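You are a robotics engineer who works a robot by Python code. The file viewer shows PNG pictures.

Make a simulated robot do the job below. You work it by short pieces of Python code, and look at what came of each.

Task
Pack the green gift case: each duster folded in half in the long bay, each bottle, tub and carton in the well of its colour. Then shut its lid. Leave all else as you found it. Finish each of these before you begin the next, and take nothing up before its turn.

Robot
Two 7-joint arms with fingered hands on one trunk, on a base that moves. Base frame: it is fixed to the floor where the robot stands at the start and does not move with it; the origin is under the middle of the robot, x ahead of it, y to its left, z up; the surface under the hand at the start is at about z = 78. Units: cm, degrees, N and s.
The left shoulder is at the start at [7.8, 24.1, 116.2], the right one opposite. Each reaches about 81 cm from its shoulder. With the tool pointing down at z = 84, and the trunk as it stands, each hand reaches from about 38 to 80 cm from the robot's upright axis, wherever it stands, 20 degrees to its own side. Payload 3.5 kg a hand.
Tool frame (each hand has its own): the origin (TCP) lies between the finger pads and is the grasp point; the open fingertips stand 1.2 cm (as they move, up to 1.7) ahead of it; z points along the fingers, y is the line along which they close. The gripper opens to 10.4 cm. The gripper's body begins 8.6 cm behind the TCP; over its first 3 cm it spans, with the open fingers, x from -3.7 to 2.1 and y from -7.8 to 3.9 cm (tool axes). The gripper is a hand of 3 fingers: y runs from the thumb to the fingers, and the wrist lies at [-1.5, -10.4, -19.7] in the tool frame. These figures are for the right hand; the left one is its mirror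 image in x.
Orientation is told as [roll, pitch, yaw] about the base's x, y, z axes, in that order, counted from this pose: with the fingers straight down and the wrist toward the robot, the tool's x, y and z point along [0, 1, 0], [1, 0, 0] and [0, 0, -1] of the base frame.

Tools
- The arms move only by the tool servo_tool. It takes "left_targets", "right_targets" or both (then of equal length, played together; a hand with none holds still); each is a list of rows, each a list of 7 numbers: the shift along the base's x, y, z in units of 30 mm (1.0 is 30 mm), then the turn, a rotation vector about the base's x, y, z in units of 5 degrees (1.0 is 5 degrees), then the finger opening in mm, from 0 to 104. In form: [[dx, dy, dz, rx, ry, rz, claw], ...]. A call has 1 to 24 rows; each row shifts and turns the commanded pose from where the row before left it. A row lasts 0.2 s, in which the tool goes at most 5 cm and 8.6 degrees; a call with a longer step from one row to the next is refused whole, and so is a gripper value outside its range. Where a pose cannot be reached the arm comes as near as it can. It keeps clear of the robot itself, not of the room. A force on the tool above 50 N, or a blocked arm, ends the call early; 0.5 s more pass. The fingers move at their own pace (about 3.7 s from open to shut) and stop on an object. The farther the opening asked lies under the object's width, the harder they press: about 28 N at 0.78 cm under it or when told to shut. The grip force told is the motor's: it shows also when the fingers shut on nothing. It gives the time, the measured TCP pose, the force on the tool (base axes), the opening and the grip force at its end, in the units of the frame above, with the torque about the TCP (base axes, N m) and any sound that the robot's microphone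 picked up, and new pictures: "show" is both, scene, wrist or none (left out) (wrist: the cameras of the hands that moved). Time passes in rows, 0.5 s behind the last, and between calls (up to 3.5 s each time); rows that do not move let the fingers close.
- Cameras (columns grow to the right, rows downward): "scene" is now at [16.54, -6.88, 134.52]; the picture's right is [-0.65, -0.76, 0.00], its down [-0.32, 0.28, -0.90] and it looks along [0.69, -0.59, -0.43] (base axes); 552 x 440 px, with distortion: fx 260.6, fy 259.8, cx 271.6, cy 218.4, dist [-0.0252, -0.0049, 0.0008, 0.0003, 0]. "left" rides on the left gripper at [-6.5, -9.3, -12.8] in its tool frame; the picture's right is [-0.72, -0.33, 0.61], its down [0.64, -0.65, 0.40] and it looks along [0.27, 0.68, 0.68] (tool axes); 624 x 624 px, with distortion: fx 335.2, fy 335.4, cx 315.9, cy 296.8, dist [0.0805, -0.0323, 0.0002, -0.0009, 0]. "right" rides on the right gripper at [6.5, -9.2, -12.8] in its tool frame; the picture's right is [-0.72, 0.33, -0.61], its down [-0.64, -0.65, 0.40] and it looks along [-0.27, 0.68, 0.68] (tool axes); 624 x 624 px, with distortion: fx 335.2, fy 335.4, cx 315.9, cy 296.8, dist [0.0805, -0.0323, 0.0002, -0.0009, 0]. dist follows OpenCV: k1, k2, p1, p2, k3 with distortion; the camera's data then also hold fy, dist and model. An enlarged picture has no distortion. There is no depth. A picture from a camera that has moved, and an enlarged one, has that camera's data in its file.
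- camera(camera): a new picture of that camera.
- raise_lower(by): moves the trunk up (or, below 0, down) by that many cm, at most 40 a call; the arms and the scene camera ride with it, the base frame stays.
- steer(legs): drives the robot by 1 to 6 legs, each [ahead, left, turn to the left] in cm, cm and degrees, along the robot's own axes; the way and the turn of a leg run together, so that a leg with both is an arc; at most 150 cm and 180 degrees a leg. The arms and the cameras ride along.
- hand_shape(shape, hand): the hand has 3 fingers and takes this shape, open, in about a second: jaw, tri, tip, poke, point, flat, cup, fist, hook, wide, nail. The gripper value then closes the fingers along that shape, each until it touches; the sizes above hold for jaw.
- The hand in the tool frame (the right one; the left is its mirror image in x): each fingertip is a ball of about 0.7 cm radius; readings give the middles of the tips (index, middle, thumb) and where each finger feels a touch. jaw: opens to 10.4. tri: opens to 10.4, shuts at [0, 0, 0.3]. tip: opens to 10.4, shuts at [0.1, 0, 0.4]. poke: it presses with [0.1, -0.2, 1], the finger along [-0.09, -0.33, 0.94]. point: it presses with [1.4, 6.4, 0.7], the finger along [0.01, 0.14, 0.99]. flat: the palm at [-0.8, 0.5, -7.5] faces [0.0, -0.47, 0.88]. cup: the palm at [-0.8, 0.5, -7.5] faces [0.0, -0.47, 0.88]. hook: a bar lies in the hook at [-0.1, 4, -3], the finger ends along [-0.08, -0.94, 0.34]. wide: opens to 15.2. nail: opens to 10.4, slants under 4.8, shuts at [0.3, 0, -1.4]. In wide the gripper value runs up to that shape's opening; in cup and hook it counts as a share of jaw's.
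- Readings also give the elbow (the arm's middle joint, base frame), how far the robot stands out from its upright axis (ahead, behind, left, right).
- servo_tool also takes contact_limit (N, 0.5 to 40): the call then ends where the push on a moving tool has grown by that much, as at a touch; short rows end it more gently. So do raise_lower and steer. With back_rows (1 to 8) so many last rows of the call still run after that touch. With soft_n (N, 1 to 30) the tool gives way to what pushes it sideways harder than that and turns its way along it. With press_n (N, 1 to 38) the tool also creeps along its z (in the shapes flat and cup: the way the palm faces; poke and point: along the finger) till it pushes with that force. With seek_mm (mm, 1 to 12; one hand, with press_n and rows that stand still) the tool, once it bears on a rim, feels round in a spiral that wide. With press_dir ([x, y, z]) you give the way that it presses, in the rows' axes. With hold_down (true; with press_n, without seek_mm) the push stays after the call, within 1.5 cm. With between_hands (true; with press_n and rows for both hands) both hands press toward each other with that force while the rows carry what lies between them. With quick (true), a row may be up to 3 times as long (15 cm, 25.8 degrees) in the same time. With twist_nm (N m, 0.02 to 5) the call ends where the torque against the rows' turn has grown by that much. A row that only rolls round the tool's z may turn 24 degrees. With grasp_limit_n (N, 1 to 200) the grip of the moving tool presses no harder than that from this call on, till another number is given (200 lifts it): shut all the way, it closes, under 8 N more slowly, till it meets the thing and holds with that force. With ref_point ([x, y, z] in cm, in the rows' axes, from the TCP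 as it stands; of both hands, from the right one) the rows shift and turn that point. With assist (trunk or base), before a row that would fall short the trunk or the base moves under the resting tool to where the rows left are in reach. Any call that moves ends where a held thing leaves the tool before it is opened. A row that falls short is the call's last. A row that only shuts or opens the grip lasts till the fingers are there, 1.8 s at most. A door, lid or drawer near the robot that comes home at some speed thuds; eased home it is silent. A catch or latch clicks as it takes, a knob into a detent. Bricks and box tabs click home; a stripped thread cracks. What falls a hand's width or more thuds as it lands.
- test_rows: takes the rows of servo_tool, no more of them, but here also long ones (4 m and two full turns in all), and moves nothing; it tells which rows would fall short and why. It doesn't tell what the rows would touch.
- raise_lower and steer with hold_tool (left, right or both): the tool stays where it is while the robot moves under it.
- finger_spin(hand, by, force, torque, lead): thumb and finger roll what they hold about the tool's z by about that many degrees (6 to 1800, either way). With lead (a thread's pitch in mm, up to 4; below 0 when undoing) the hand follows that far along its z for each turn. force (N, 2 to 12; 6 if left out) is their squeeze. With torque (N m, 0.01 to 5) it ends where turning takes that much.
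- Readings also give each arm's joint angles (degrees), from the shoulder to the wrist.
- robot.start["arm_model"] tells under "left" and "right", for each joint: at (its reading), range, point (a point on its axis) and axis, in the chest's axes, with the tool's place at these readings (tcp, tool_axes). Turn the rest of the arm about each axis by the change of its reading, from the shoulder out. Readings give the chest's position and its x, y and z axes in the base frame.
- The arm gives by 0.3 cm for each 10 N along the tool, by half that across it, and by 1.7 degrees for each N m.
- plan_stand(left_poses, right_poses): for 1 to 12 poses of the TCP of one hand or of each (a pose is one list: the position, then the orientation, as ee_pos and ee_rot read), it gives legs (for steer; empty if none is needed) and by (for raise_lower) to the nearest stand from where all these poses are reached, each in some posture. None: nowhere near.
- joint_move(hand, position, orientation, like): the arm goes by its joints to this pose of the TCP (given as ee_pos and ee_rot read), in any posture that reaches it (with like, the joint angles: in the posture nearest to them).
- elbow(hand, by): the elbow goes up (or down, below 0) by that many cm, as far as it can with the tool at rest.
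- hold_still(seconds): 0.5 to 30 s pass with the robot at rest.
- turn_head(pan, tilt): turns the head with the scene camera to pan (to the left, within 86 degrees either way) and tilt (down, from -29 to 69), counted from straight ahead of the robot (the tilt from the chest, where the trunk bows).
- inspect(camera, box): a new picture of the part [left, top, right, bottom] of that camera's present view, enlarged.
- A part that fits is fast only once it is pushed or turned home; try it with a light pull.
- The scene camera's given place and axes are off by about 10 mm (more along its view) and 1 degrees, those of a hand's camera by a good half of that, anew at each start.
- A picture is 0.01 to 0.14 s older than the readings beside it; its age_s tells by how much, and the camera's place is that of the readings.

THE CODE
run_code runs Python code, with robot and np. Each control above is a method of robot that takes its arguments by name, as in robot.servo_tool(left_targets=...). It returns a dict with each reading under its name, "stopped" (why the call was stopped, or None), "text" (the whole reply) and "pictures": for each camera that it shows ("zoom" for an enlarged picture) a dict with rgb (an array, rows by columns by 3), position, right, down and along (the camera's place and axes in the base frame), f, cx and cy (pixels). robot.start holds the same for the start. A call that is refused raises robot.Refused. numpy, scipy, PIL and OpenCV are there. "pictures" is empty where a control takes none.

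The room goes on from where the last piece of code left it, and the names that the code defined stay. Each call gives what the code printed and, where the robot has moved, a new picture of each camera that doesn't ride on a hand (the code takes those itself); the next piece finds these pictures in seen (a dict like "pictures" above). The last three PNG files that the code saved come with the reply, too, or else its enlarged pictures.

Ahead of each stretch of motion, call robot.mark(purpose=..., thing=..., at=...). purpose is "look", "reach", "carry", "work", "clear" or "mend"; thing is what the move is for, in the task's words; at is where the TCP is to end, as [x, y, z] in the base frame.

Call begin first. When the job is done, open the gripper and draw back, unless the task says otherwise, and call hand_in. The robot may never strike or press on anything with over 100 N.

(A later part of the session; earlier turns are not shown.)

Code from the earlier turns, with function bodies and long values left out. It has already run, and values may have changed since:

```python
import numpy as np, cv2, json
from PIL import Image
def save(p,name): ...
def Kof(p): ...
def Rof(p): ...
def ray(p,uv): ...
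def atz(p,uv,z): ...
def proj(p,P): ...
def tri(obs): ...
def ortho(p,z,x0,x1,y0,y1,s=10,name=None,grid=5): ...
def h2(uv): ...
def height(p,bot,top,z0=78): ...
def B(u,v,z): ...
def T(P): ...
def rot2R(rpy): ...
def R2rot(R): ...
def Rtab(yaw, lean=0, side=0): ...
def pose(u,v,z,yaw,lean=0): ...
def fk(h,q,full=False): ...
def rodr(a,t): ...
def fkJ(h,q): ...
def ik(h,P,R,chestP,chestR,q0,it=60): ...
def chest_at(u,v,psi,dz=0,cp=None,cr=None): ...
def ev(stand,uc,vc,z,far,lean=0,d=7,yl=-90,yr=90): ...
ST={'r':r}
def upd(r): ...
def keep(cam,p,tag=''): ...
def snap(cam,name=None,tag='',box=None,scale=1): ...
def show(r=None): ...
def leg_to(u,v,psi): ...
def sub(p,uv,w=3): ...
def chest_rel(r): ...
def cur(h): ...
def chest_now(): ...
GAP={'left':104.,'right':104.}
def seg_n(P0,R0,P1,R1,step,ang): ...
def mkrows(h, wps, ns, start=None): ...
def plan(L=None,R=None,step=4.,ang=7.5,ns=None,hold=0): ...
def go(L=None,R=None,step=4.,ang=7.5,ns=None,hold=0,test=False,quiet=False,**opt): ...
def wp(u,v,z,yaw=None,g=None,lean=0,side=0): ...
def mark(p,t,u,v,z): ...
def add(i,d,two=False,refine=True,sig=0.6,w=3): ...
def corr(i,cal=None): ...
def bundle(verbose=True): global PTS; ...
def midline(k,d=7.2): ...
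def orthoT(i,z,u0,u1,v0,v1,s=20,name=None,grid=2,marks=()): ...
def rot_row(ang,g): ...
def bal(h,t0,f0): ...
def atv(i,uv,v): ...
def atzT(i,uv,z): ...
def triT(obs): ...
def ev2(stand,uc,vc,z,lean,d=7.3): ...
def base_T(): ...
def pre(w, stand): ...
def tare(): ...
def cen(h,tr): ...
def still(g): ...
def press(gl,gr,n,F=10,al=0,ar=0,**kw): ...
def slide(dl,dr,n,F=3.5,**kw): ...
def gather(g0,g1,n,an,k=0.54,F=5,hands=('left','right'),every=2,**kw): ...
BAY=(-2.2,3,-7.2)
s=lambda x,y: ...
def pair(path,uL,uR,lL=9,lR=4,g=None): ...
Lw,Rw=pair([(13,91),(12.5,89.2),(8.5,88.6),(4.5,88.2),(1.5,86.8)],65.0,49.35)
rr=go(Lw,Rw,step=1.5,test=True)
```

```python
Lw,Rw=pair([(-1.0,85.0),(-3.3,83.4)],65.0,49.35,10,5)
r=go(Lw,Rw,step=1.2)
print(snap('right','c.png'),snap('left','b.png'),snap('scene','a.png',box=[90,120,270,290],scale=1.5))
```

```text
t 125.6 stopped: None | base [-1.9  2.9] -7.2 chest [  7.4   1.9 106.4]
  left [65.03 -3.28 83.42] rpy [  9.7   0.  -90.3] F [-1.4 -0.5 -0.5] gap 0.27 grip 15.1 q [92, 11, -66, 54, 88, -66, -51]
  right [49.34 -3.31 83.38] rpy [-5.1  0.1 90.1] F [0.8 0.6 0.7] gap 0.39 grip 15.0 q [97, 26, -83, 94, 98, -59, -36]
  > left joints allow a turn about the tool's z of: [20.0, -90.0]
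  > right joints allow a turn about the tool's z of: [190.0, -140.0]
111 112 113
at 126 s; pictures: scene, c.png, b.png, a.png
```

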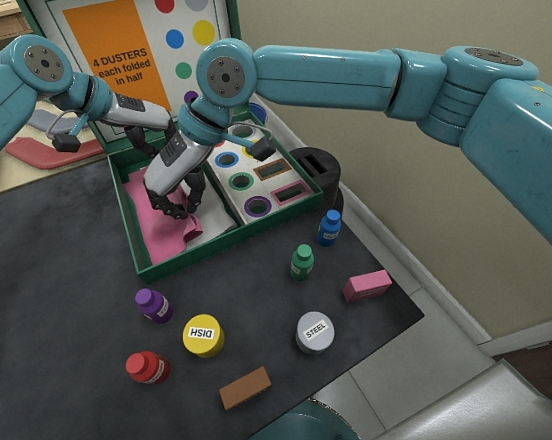

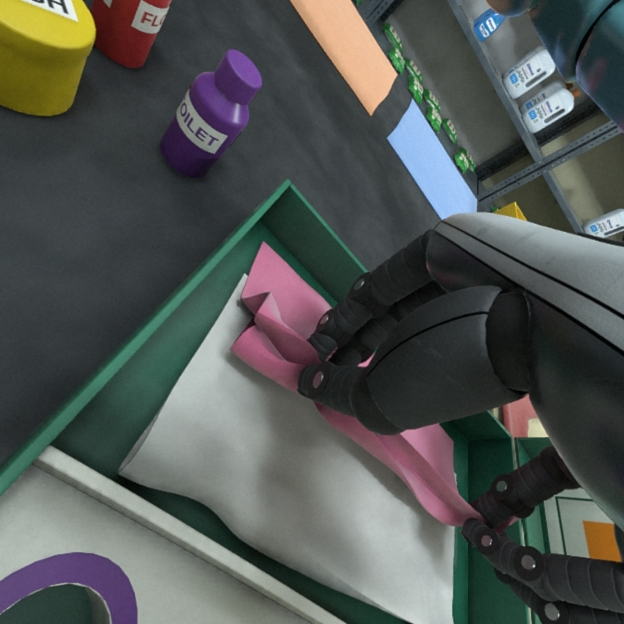

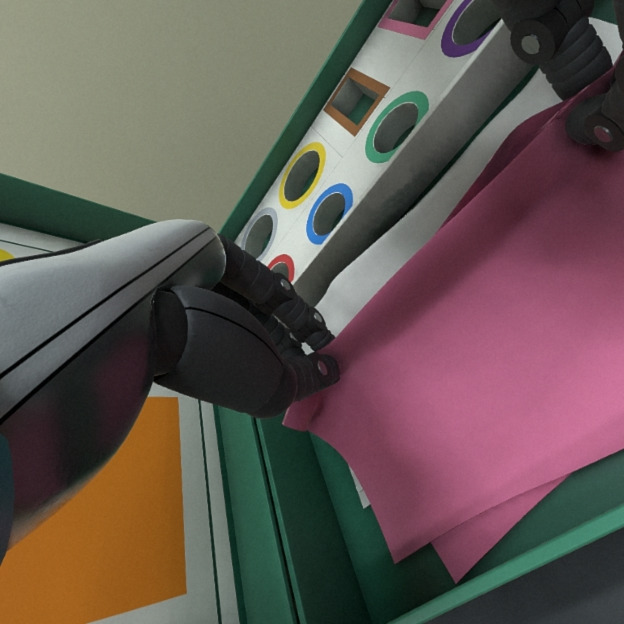

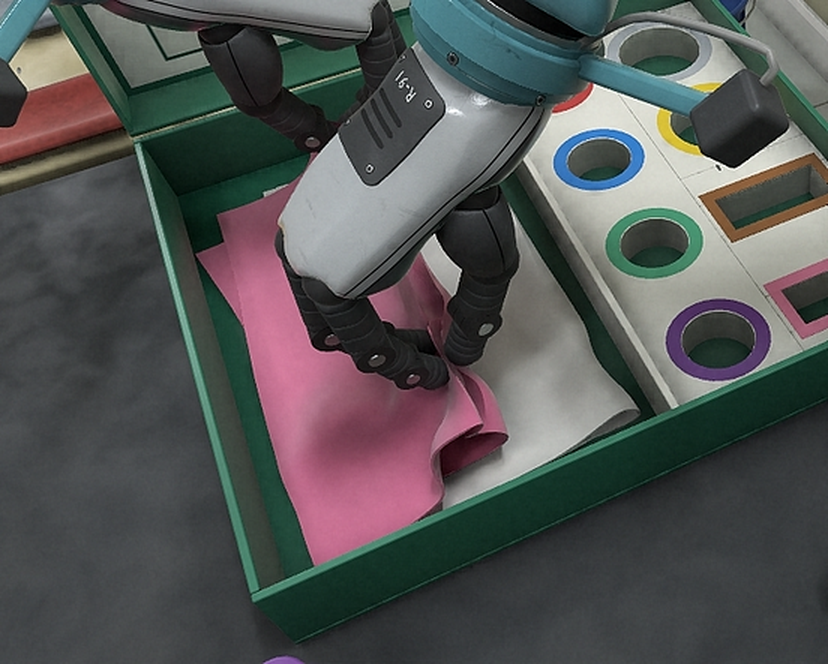

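```python
print(snap('right','c.png',box=[190,220,390,420],scale=1.4),snap('scene','a.png',box=[130,190,220,280],scale=1.5))
for uv in [(395,564),(456,584),(571,475),(622,450)]: print(np.round(atzT(112,uv,79.0),1))
print(np.round(atzT(111,(264,241),79.0),1))
```

```text
114 115
[68.7  4.7 79. ]
[66.2  6.3 79. ]
[59.6  5.2 79. ]
[57.8  5.3 79. ]
[44.1  5.1 79. ]
at 126 s; pictures: c.png, a.png
```

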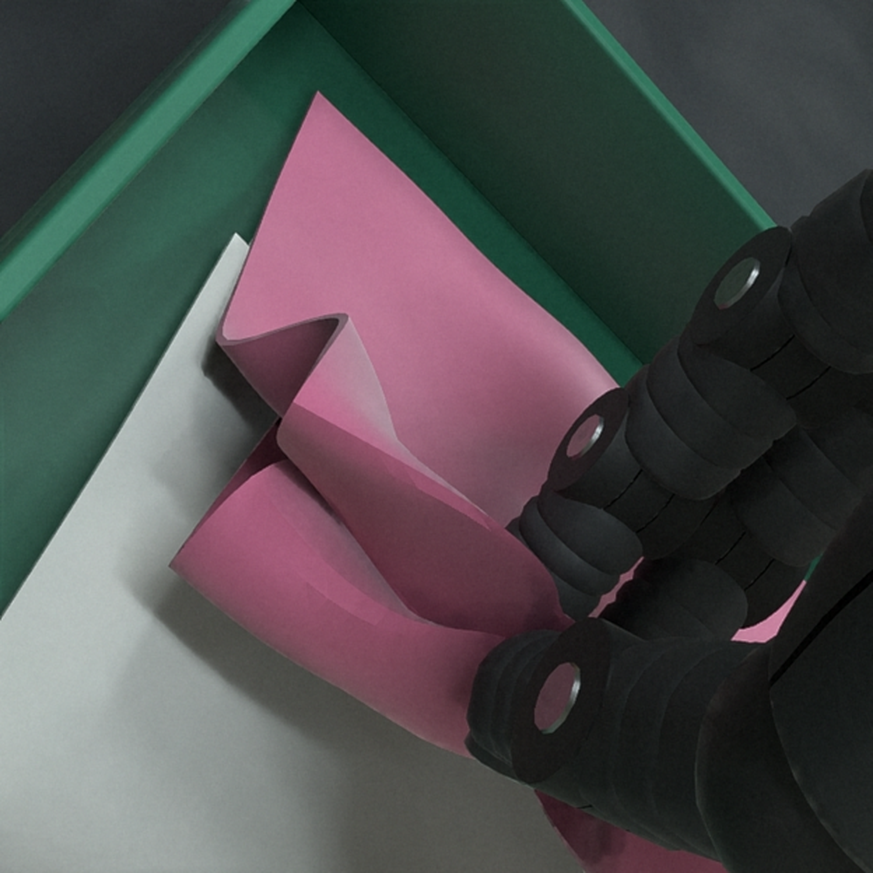

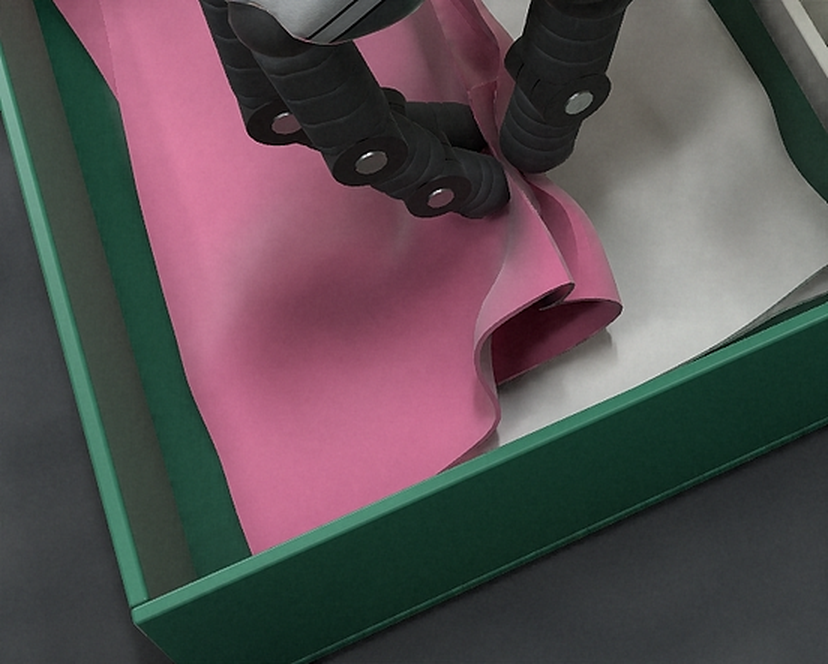

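```python
Lw=[wp(65.3,-5.0,82.3,-91,None,11),wp(65.2,-6.2,81.3,-92,None,12)]; Rw=[wp(49.7,-5.0,82.3,90,None,6),wp(49.6,-6.2,81.3,91,None,6)]
r=go(Lw,Rw,step=1.1,quiet=True)
mark('clear','pink duster',64.5,2,90)
r=go([wp(65.2,-6.2,81.3,None,22)],[wp(49.6,-6.2,81.3,None,22)],ns=[2],quiet=True)
Lw=[wp(65.2,-7.1,82.6,-92,22,12),wp(65,-7,86,-91,30,12),wp(64.5,2,90,-90,50,10)]; Rw=[wp(49.6,-7.1,82.6,91,22,6),wp(49.6,-7,86,90,30,6),wp(49.5,2,90,90,50,4)]
r=go(Lw,Rw,step=[1,2,3])
iR=snap('right','c.png'); iL=snap('left','b.png'); iS=snap('scene','a.png',box=[100,120,280,290],scale=1.6); print(iR,iL,iS)
```

```text
t 130.4 stopped: None | base [-2.3  3.2] -7.1 chest [  7.4   1.9 106.5]
  left [64.49  1.94 89.99] rpy [ 10.1  -0.2 -90.2] F [-0.8 -1.1 -0.5] gap 4.8 grip 0.0 q [96, 20, -63, 65, 90, -74, -47]
  right [49.5   2.09 90.  ] rpy [-4.2  0.2 90. ] F [-0.4  0.4  0.9] gap 4.84 grip 0.0 q [104, 17, -80, 88, 101, -64, -29]
  > left joints allow a turn about the tool's z of: [30.0, -90.0]
  > right joints allow a turn about the tool's z of: [190.0, -80.0]
116 117 118
at 130 s; pictures: scene, c.png, b.png, a.png
```

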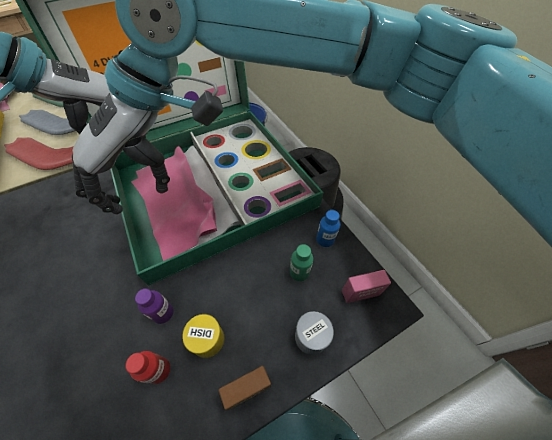

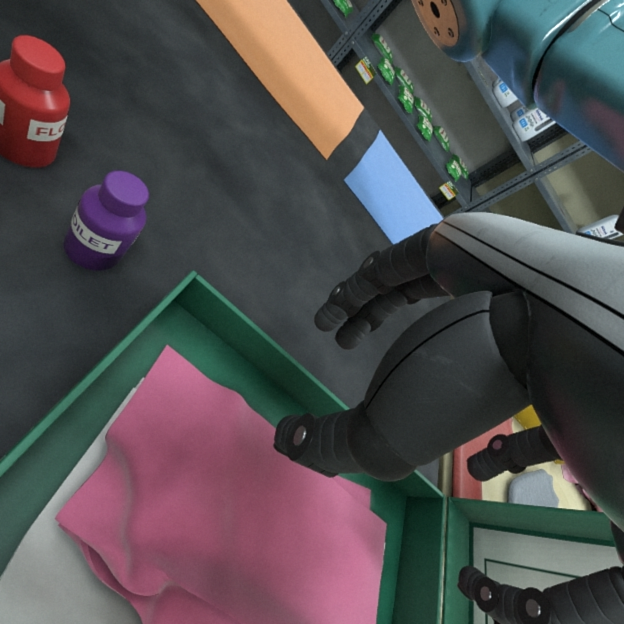

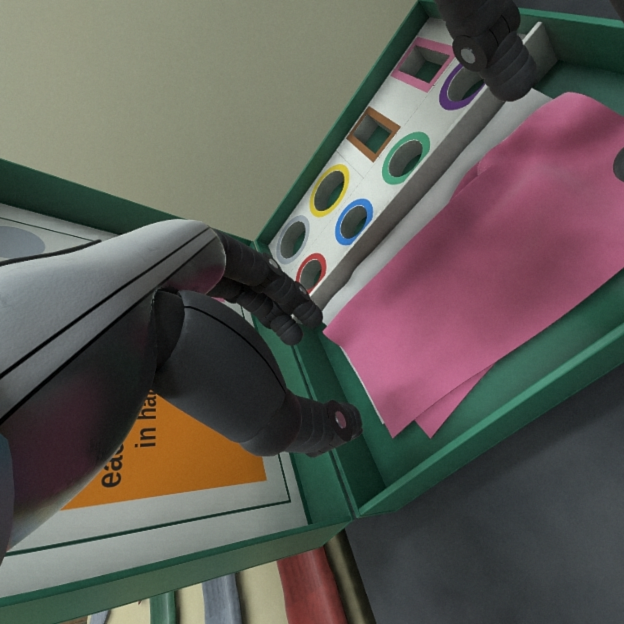

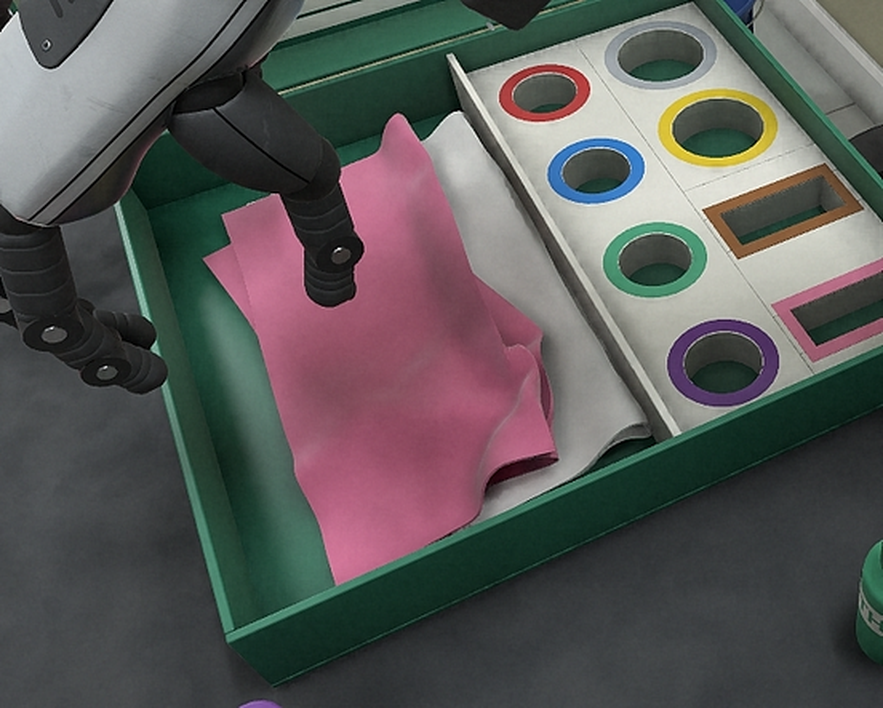

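```python
im=np.hstack([orthoT(117,79.6,40,74,-13,9,22),orthoT(118,79.6,40,74,-13,9,22)]); Image.fromarray(im).save('a.png')
print(snap('right','c.png',box=[20,330,300,624],scale=1.5),snap('scene','b.png',box=[150,180,240,260],scale=1.8))
```

```text
119 120
at 130 s; pictures: a.png, c.png, b.png
```

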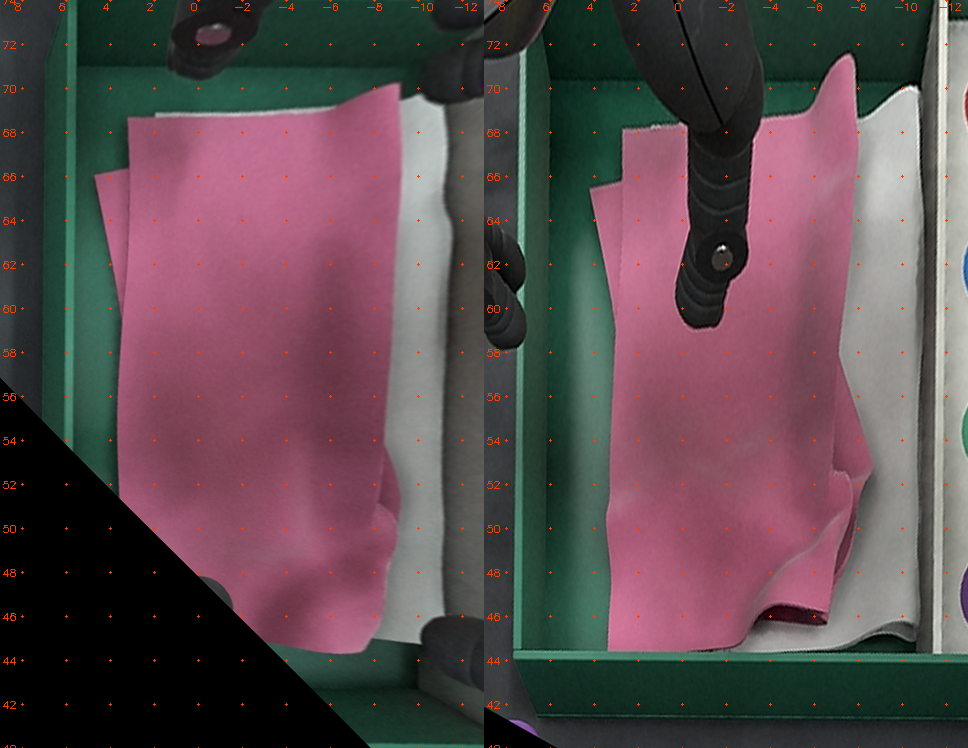

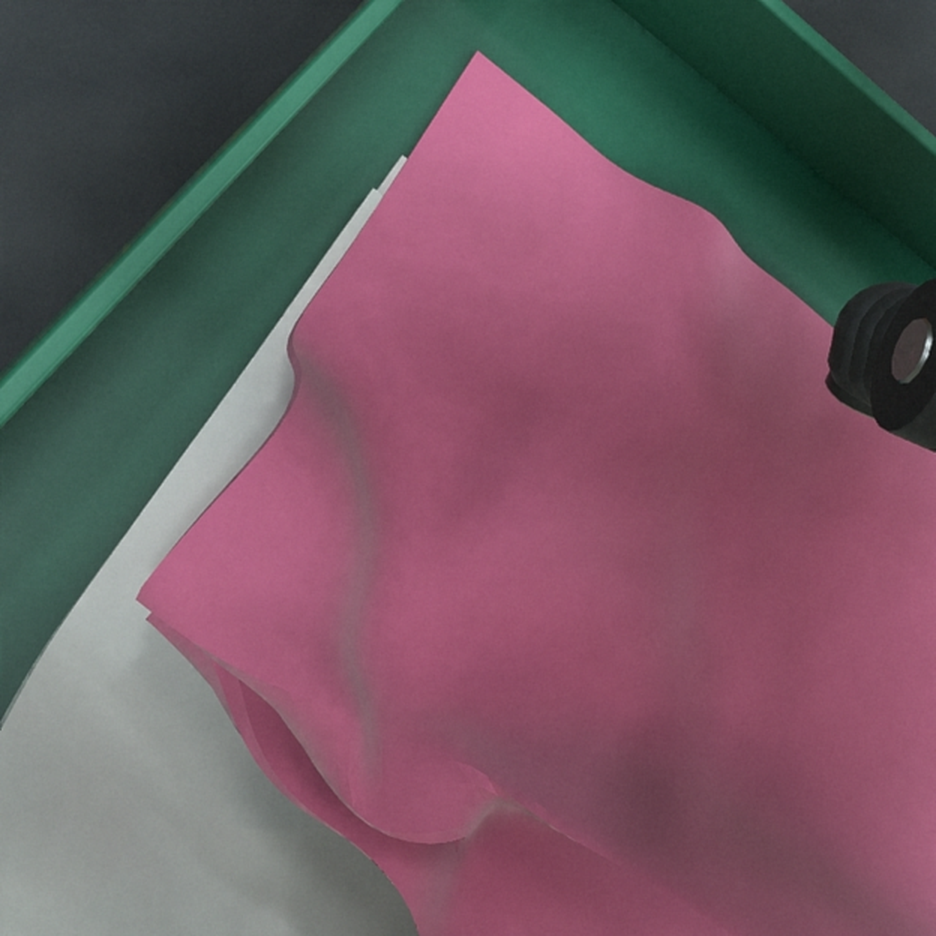

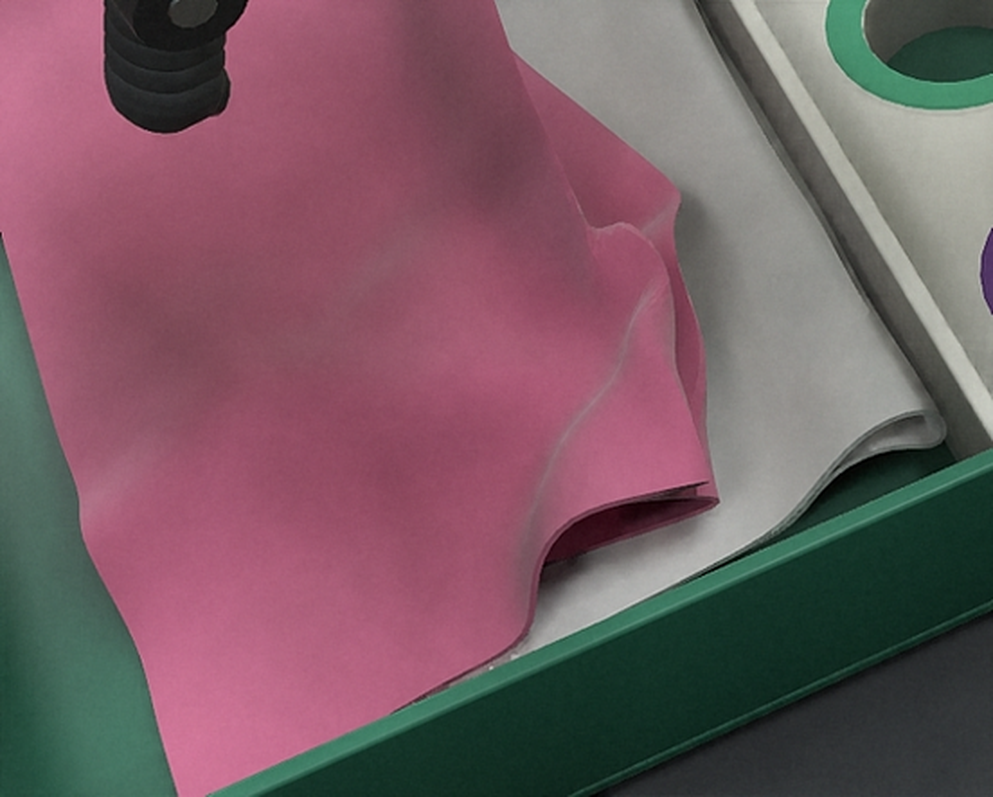

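```python
i=snap('left','b.png',box=[350,340,520,470],scale=1.4)
im=np.hstack([orthoT(i,78.85,58,73,-2,8,44,grid=1),orthoT(116,78.85,58,73,-2,8,44,grid=1),orthoT(118,78.85,58,73,-2,8,44,grid=1)]); Image.fromarray(im).save('a.png')
print(triT([(117,(392,439)),(118,(221/1.6,215/1.6)),(116,(387,523))]),triT([(117,(432,439)),(118,(203/1.6,259/1.6)),(116,(370,490))]))
```

```text
(array([69.23,  2.92, 78.78]), array([0.03, 0.1 , 0.09])) (array([66.53,  4.44, 78.61]), array([0.13, 0.08, 0.09]))
at 130 s; pictures: b.png, a.png
```

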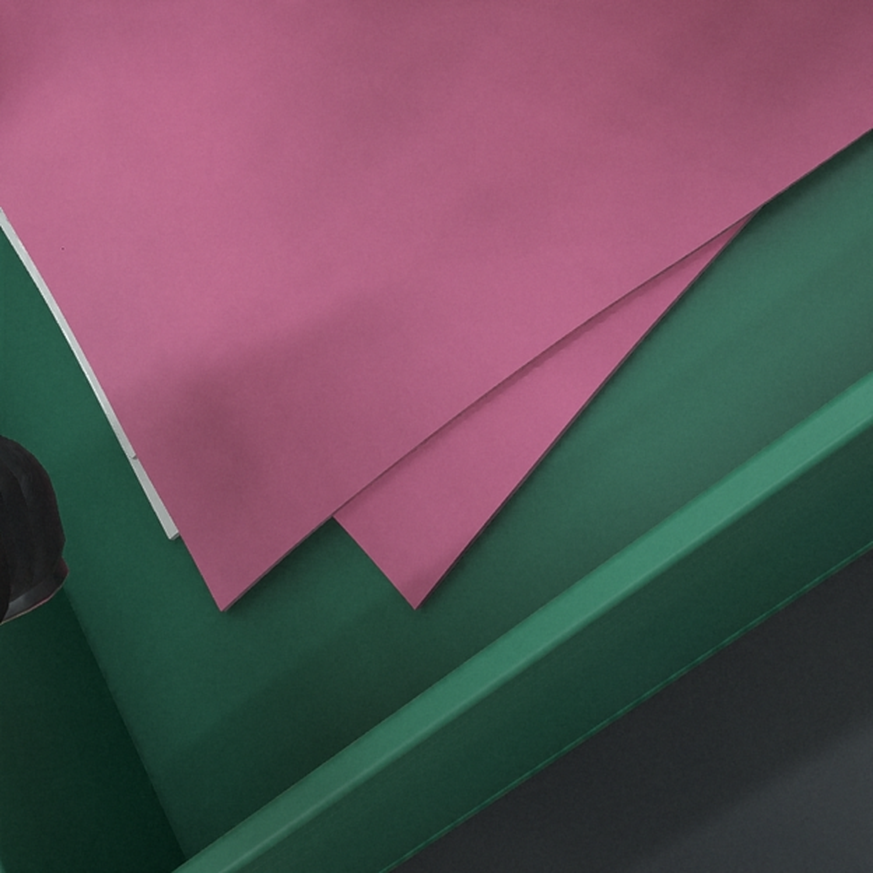

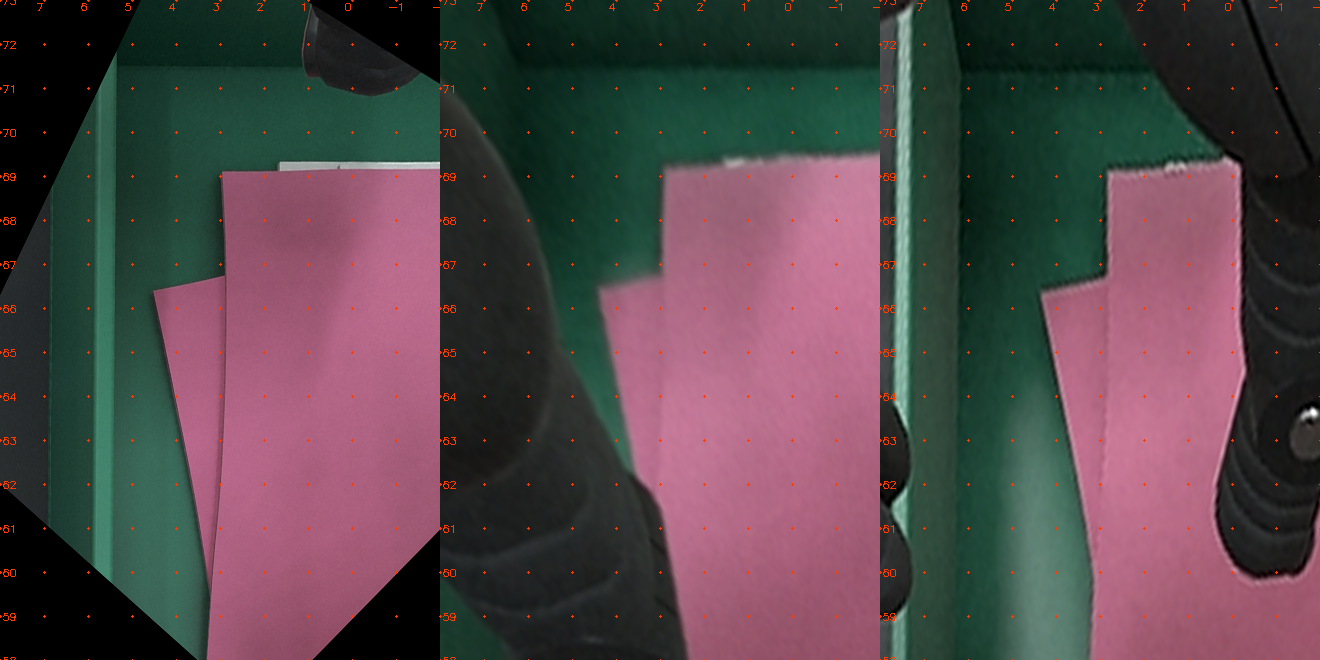

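```python
def tipwp(u,v,z,yaw,g,lean,side=0,tip=(-0.58,4.7,0.42)):
    R=Rtab(yaw,lean,side); return (B(u,v,z)-R@np.array(tip),R,g)
def tipT(h,k=0):
    P,R=cur(h); return np.round(T(P+R@np.array(ST['r'][h+'_fingertips'][k])),2)
mark('mend','pink duster',69.5,7.5,79.8)
Lw=[tipwp(67.2,2.2,85.5,-88,80,14),tipwp(67.6,2.35,82,-88,80,14),tipwp(67.65,2.35,79.75,-88,80,14)]
rr=go(Lw,step=[2,1.5,1.2],test=True)
r=go(Lw,step=[2,1.5,1.2],quiet=True); tr=tare(); print(tipT('left'),tipT('left',1),tipT('left',2))
press(80,None,4,F=3); print(tipT('left'))
i=snap('left','b.png')
```

```text
9 rows; every row is in reach
left fingertips at the last pose, as now bent (base frame): [[65.2, -18.3, 79.7], [66.7, -18.8, 80.1], [67.6, -12.4, 80.0]]
[67.58  2.37 79.68] [69.26  2.33 80.13] [67.78 11.75 79.93]
t 133.9 None z 79.86 90.02 gap 8.03 4.84 grip 0.1 0.0
left F [-0.1  0.1  1.8] centre v -1.79 [[-0.6, 4.66, 0.44], [1.14, 4.75, 0.41], [-0.04, -4.71, 0.27]]
right F [ 0.2  0.4 -0.1] centre v 55.04 [[0.59, 3.16, 0.45], [-1.04, 3.18, 0.4], [-0.02, -3.32, 0.29]]
[67.61  2.43 79.32]
at 134 s; pictures: scene, b.png
```

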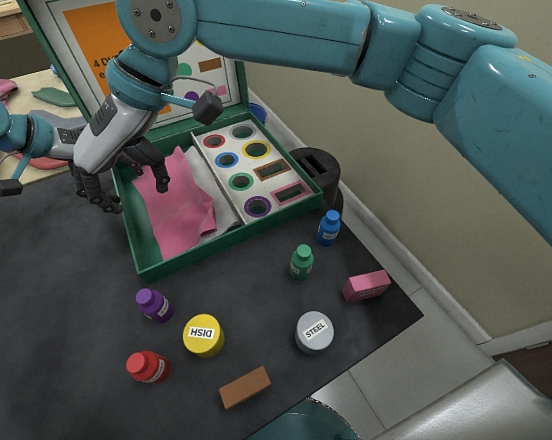

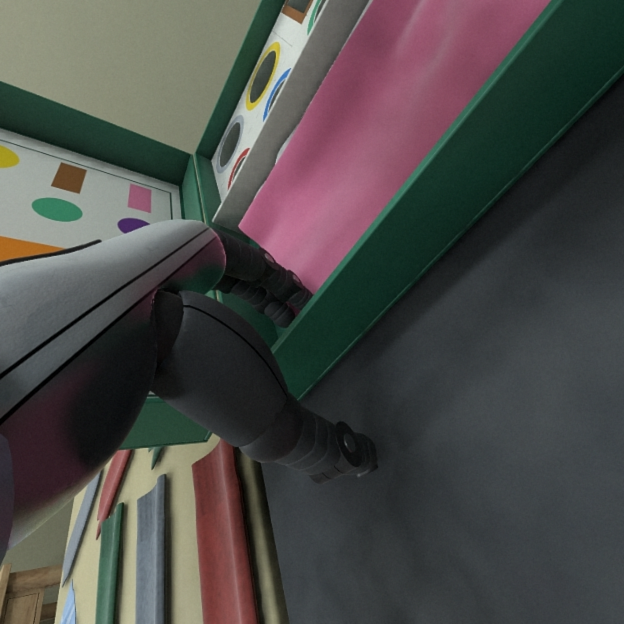

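```python
r=slide((1.35,0.1),None,3,F=3); print(tipT('left'))
r=go([tipwp(68.6,2.7,80.8,-88,80,14),tipwp(65.4,3.65,80.8,-88,80,14),tipwp(65.3,3.65,79.5,-88,80,14)],ns=[2,2,2],quiet=True); tr=tare()
snap('right','c.png',box=[330,440,490,600],scale=1.2)
press(80,None,3,F=3); print(tipT('left'))
r=slide((3.7,-0.25),None,6,F=3); print(tipT('left'))
r=go([tipwp(68.6,3.3,82,-88,80,14),tipwp(67,3.0,86.5,-88,70,12),wp(66,8,90,-89,55,9)],step=[1.5,2.5,2.5])
iR=snap('right','c.png'); iL=snap('left','b.png'); iS=snap('scene',box=[100,120,280,290]); print(iR,iL,iS)
im=np.hstack([orthoT(iL,79.2,40,74,-13,9,22),orthoT(iS,79.2,40,74,-13,9,22)]); Image.fromarray(im).save('a.png')
```

```text
t 135.0 stopped: None | base [-2.3  3.2] -7.1 chest [  7.3   1.9 106.6]
  left [69.2   7.12 79.77] rpy [ 13.7  -0.7 -88.3] F [-1.7 -0.6  3.9] gap 8.0 grip 0.0 q [86, 21, -61, 53, 88, -65, -65]
  right [49.44  2.09 90.04] rpy [-4.2  0.2 90. ] F [-0.4  0.5  0.4] gap 4.84 grip 0.1 q [104, 17, -80, 88, 101, -64, -29]
  > left joints allow a turn about the tool's z of: [20.0, -80.0]
[68.79  2.27 79.34]
t 137.7 None z 79.78 90.03 gap 7.96 4.84 grip 0.0 0.0
left F [-0.   0.4  3.4] centre v -3.68 [[-0.6, 4.75, 0.41], [1.14, 4.75, 0.41], [-0.04, -4.71, 0.27]]
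right F [-0.   0.3 -0.2] centre v 17.55 [[0.59, 3.16, 0.45], [-1.04, 3.18, 0.4], [-0.02, -3.32, 0.29]]
[65.41  3.68 79.26]
t 139.2 stopped: None | base [-2.3  3.2] -7.1 chest [  7.3   1.9 106.6]
  left [69.33  8.22 79.78] rpy [ 14.1  -0.4 -87.8] F [-1.7 -0.7  2.8] gap 7.96 grip 0.0 q [85, 23, -59, 54, 87, -66, -64]
  right [49.46  2.08 90.03] rpy [-4.2  0.2 90. ] F [-0.5  0.3  0.5] gap 4.84 grip 0.0 q [104, 17, -80, 89, 101, -64, -29]
  > left joints allow a turn about the tool's z of: [20.0, -90.0]
[69.03  3.45 79.27]
t 141.0 stopped: None | base [-2.3  3.2] -7.1 chest [  7.4   1.9 106.5]
  left [66.01  8.09 89.79] rpy [  9.2   0.2 -88.9] F [-0.5 -0.6 -0.4] gap 5.3 grip 0.0 q [93, 25, -57, 63, 90, -79, -53]
  right [49.49  2.09 90.02] rpy [-4.2  0.2 90. ] F [-0.4  0.4  0.8] gap 4.84 grip 0.1 q [104, 17, -80, 89, 101, -64, -29]
  > left joints allow a turn about the tool's z of: [30.0, -180.0]
124 125 126
at 141 s; pictures: scene, c.png, b.png, a.png
```

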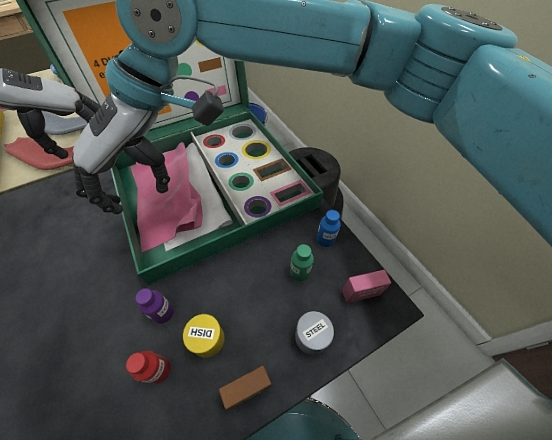

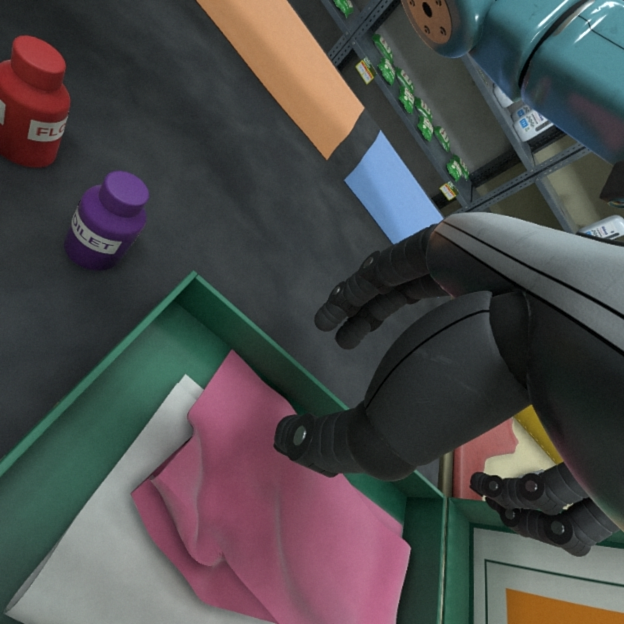

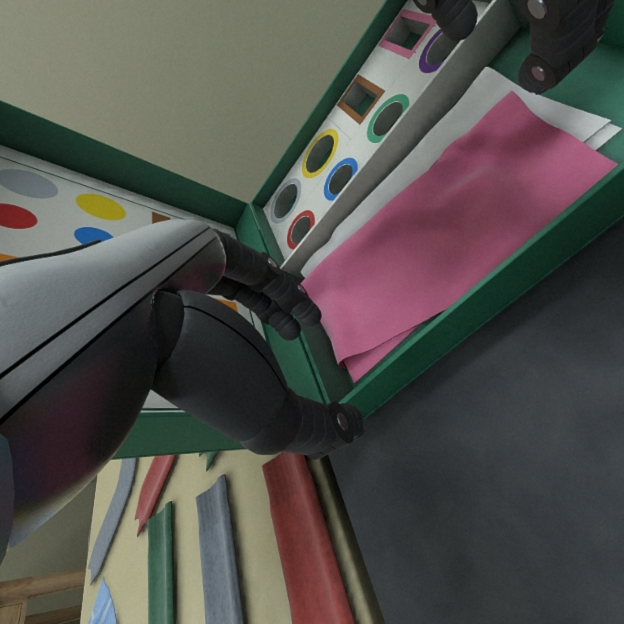

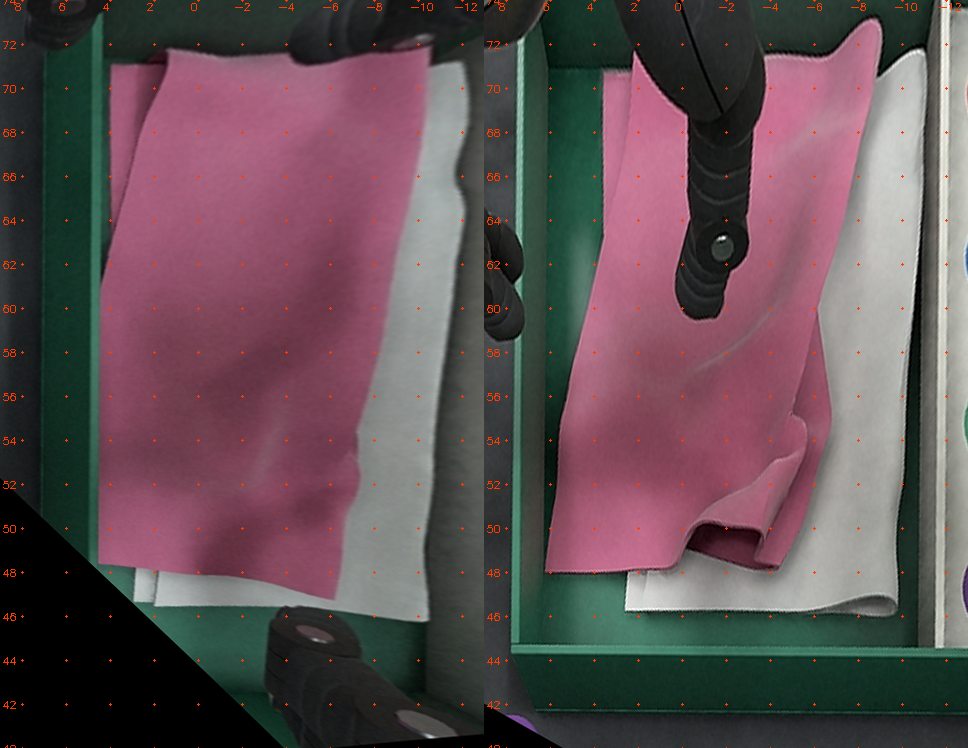

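```python
print('shelf foot',np.round(atzT(39,(585/1.3,108/1.3),0),0))
a,b,an=midline('b',8.3); print(a,b,an)
mark('reach','blue duster',*a,79.3)
r=upd(robot.steer(legs=[leg_to(-2.2,41,-7)])); show(); i0=keep('scene',r['pictures']['scene'])
Lw=[wp(*a,83,-90+an,55,11,-3)]; Rw=[wp(*b,83,90+an,55,2,-0.7)]
rr=go(Lw,Rw,step=2.5,test=True)
if 'every row' in rr['text']:
    r=go(Lw,Rw,step=2.5,grasp_limit_n=12)
    iL=snap('left'); iR=snap('right'); print(iL,iR)
    ms=[PTS['b'+k] for k in('FL','FR','NL','NR')]
    im=np.hstack([orthoT(iL,78.25,46,78,36,68,17,marks=ms),orthoT(iR,78.25,46,78,36,68,17,marks=ms)]); Image.fromarray(im).save('a.png')
```

```text
shelf foot [-55. 208.  -0.]
[70.16712101 51.40550794] [53.58027369 52.06618621] -2.2809685063565888
t 143.6 stopped: None | base [-1.9 41.4] -7.4 chest [  7.6  40.4 106.5]
  left [66.29 46.36 89.77] rpy [  9.2   0.2 -89.1] F [-0.2 -0.7 -0.1] gap 5.42 grip 0.1 q [93, 25, -57, 63, 90, -79, -53]
  right [49.7  40.43 90.02] rpy [-4.2  0.2 89.8] F [-0.2  0.3  0.4] gap 4.84 grip 0.0 q [104, 17, -80, 89, 101, -64, -29]
6 rows; every row is in reach
left fingertips at the last pose, as now bent (base frame): [[81.4, 22.8, 82.7], [82.9, 22.2, 83.0], [84.4, 29.0, 82.6]]
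right fingertips at the last pose, as now bent (base frame): [[68.2, 35.0, 82.5], [69.8, 34.3, 82.6], [66.4, 28.7, 82.7]]
t 145.3 stopped: None | base [-1.9 41.5] -7.4 chest [  7.6  40.4 106.5]
  left [70.15 51.47 82.93] rpy [ 10.9  -2.4 -92.1] F [-0.8 -0.9 -0.2] gap 5.42 grip 0.0 q [89, 23, -53, 44, 92, -77, -76]
  right [53.54 52.09 82.95] rpy [-2.2  0.8 87.8] F [-0.6 -0.1  1.1] gap 5.38 grip 0.1 q [98, -9, -84, 56, 99, -60, -36]
  > left joints allow a turn about the tool's z of: [10.0, -100.0]
  > right joints allow a turn about the tool's z of: [100.0, -20.0]
128 129
at 145 s; pictures: scene, a.png
```

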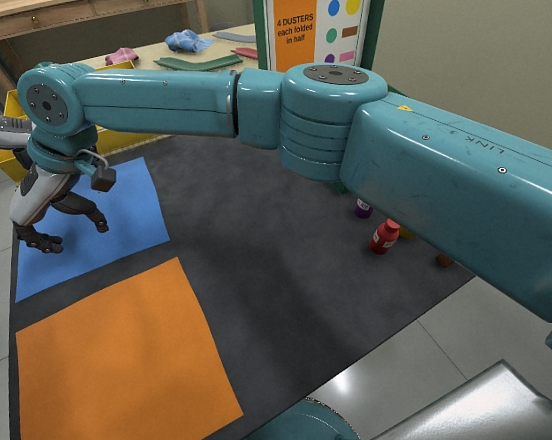

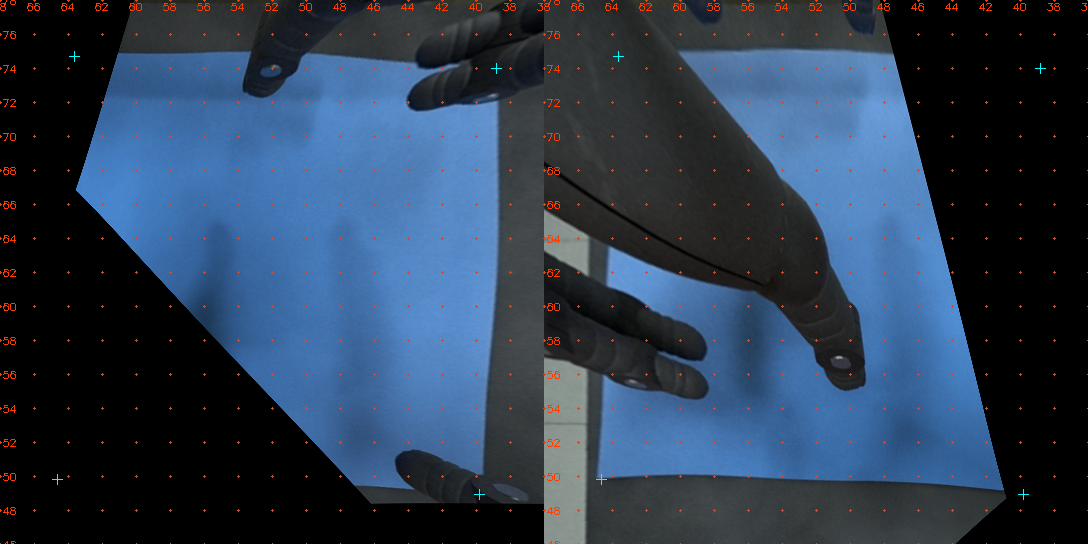

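```python
a=np.array([70.4,51.3]); b=np.array([53.9,52.05])
r=go([wp(*a,79.5,-90+an,55,11,-3)],[wp(*b,79.4,90+an,55,2,-0.7)],step=1.3,quiet=True); tr=tare(); show()
cl,cr_=press(55,55,3,F=5)
mark('work','blue duster',70.3,48.8,79.2)
r=gather(55,22,6,an)
print(snap('right','c.png',box=[200,200,460,460],scale=1.2),snap('left','b.png'))
iS=snap('scene',box=[0,140,190,320]); orthoT(iS,78.25,46,78,36,68,22,'a.png');
```

```text
t 146.9 stopped: None | base [-1.9 41.5] -7.4 chest [  7.6  40.4 106.5]
  left [70.43 51.2  79.7 ] rpy [ 11.4  -2.6 -92.1] F [-0.4 -0.8  0.1] gap 5.42 grip 0.0 q [86, 22, -53, 41, 92, -74, -80]
  right [53.9  52.02 79.44] rpy [-1.8  0.5 87.8] F [-0.5  0.3  0.5] gap 5.38 grip 0.0 q [94, -10, -84, 52, 98, -58, -40]
  > left joints allow a turn about the tool's z of: [10.0, -100.0]
  > right joints allow a turn about the tool's z of: [100.0, -20.0]
t 147.8 None z 79.35 79.25 gap 5.42 5.38 grip 0.1 0.0
left F [-0.6  0.3  4.8] centre v 3.75 [[-0.68, 3.42, 0.44], [1.14, 3.4, 0.46], [0.0, -3.71, 0.27]]
right F [ 0.3 -0.1  5.2] centre v 1.24 [[0.54, 3.35, 0.44], [-1.03, 3.41, 0.38], [-0.02, -3.49, 0.27]]
t 149.1 stopped: stopped in row 4 (right hand): the held thing left the tool; the commanded pose is now the measured one | base [-1.9 41.5] -7.4 chest [  7.6  40.4 106.5]
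  left [70.44 50.65 79.18] rpy [ 11.3  -2.4 -92.5] F [-0.4 -0.7 -0.2] gap 2.77 grip 10.5 q [86, 20, -53, 39, 91, -74, -81]
  right [53.89 51.55 79.23] rpy [-1.9  0.1 87.8] F [-0.6 -0.4  2.5] gap 3.78 grip 0.1 q [94, -9, -84, 54, 97, -58, -40]
  > right_touch: [[0.89, 2.63, 1.24], -, -]
  > left joints allow a turn about the tool's z of: [10.0, -90.0]
  > right joints allow a turn about the tool's z of: [100.0, -20.0]
  > stopped in row 4 (right hand): the held thing left the tool; the commanded pose is now the measured one
left F [-0.   0.1 -0.3] centre v 17.19 [[-0.62, 1.62, 0.15], [1.12, 2.05, 0.26], [-0.1, -1.09, -0.01]]
right F [-0.1 -0.8  2. ] centre v 0.42 [[0.55, 2.49, 0.39], [-1.11, 2.6, 0.38], [-0.06, -2.56, 0.3]]
130 131
at 149 s; pictures: scene, c.png, b.png, a.png
```

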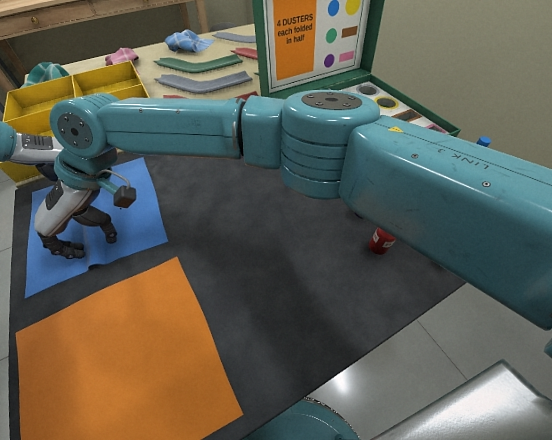

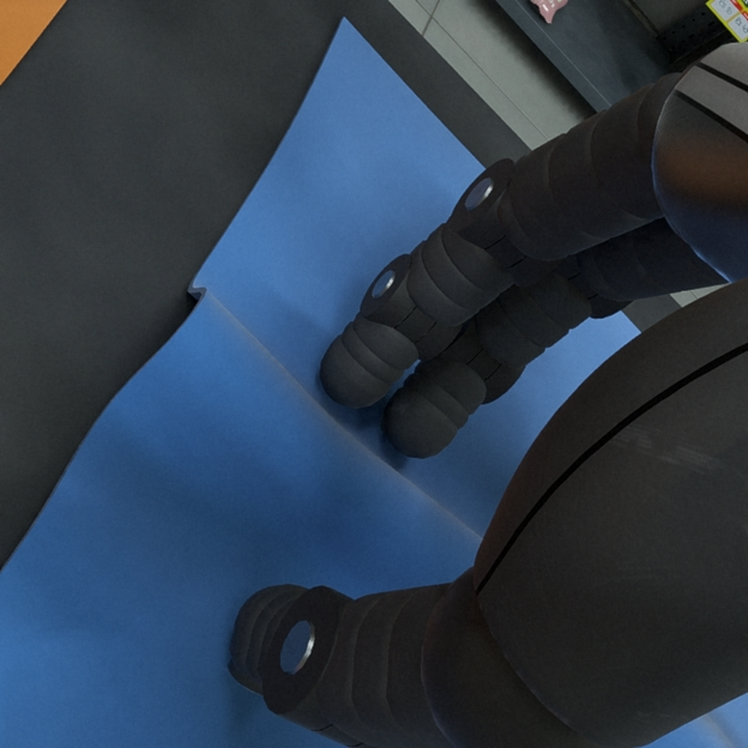

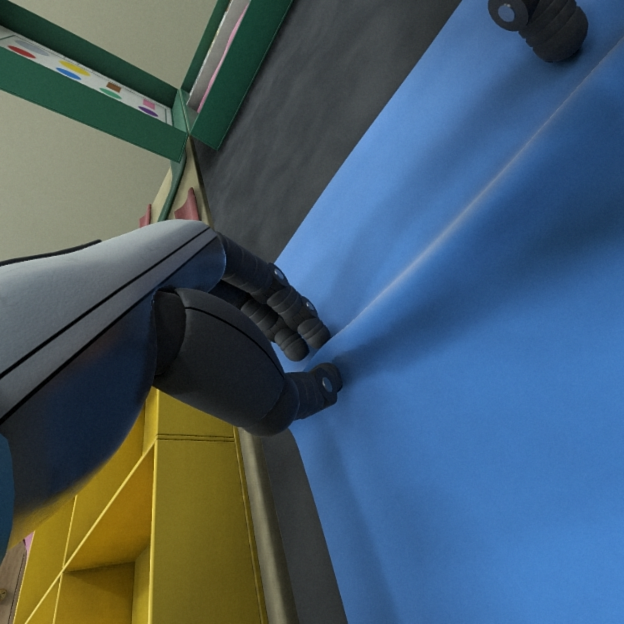

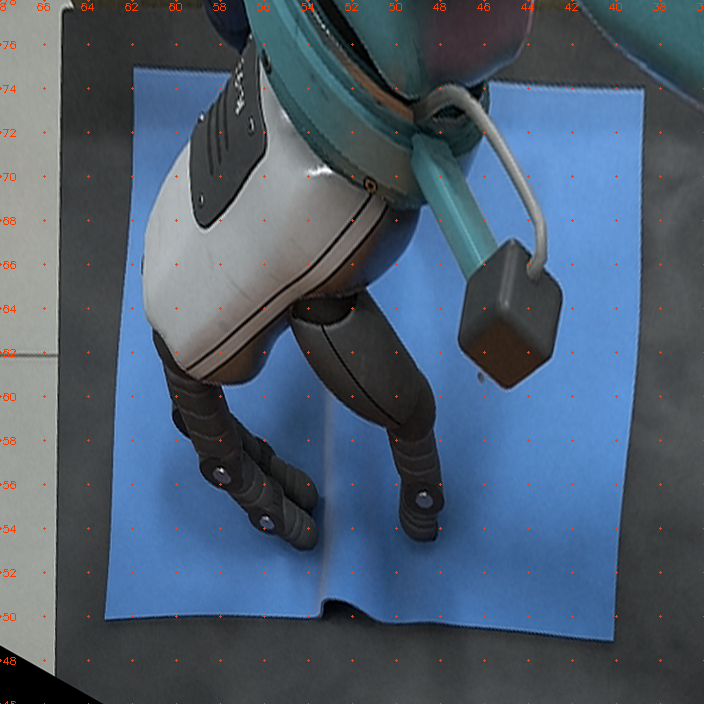

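```python
GAP['right']=38.5
r=go([wp(70.4,50.5,80.0,-90+an,42,11,-3.5),wp(70.4,50.2,80.0,-90+an,42,11,-3.5),wp(70.4,50.2,79.5,-90+an,42,11,-3.5)],[(cur('right')[0],None,38.5)]*2+[wp(53.9,51.55,79.27,90+an,38.5,2,-2)],ns=[2,2,1],quiet=True)
cl,cr_=press(42,38.5,3,F=4); print(tipT('left',2),tipT('left',0),tipT('right',0),tipT('right',2))
r=slide((-0.1,-2.7),(-0.1,-2.3),5,F=4); print(tipT('left',2),tipT('left',0),tipT('right',0),tipT('right',2))
print(snap('right','c.png',box=[200,200,460,460],scale=1.2),snap('left','b.png'))
iS=snap('scene',box=[0,140,190,320]); orthoT(iS,78.25,46,78,36,68,22,'a.png');
```

```text
t 152.5 None z 79.34 79.32 gap 4.29 3.94 grip 0.0 0.1
left F [-0.2  0.2  4.3] centre v 2.68 [[-0.57, 2.85, 0.33], [1.15, 2.85, 0.38], [-0.07, -2.85, 0.35]]
right F [1.2 0.1 3.5] centre v 0.94 [[0.61, 2.66, 0.38], [-1.11, 2.6, 0.38], [0.02, -2.77, 0.3]]
[70.5  53.09 78.85] [69.77 47.42 79.04] [53.41 54.37 78.84] [53.79 48.93 79.1 ]
t 154.0 stopped: None | base [-1.9 41.5] -7.4 chest [  7.6  40.5 106.5]
  left [70.37 47.73 79.33] rpy [ 11.1  -2.6 -92.4] F [-0.6  1.8  2.7] gap 4.21 grip 0.2 q [87, 17, -53, 38, 90, -73, -79]
  right [53.77 49.45 79.32] rpy [-2.1  1.6 87.8] F [0.4 3.4 4.8] gap 3.94 grip 0.0 q [94, -5, -84, 58, 96, -59, -38]
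  > left_touch: [-, -, [-0.27, -3.08, 1.24]]
  > right_touch: [[0.94, 2.81, 1.27], -, -]
  > left joints allow a turn about the tool's z of: [0.0, -90.0]
  > right joints allow a turn about the tool's z of: [110.0, -20.0]
[70.55 50.49 78.94] [69.76 44.89 79.03] [53.28 52.12 78.84] [53.65 46.68 79.1 ]
133 134
at 154 s; pictures: scene, c.png, b.png, a.png
```

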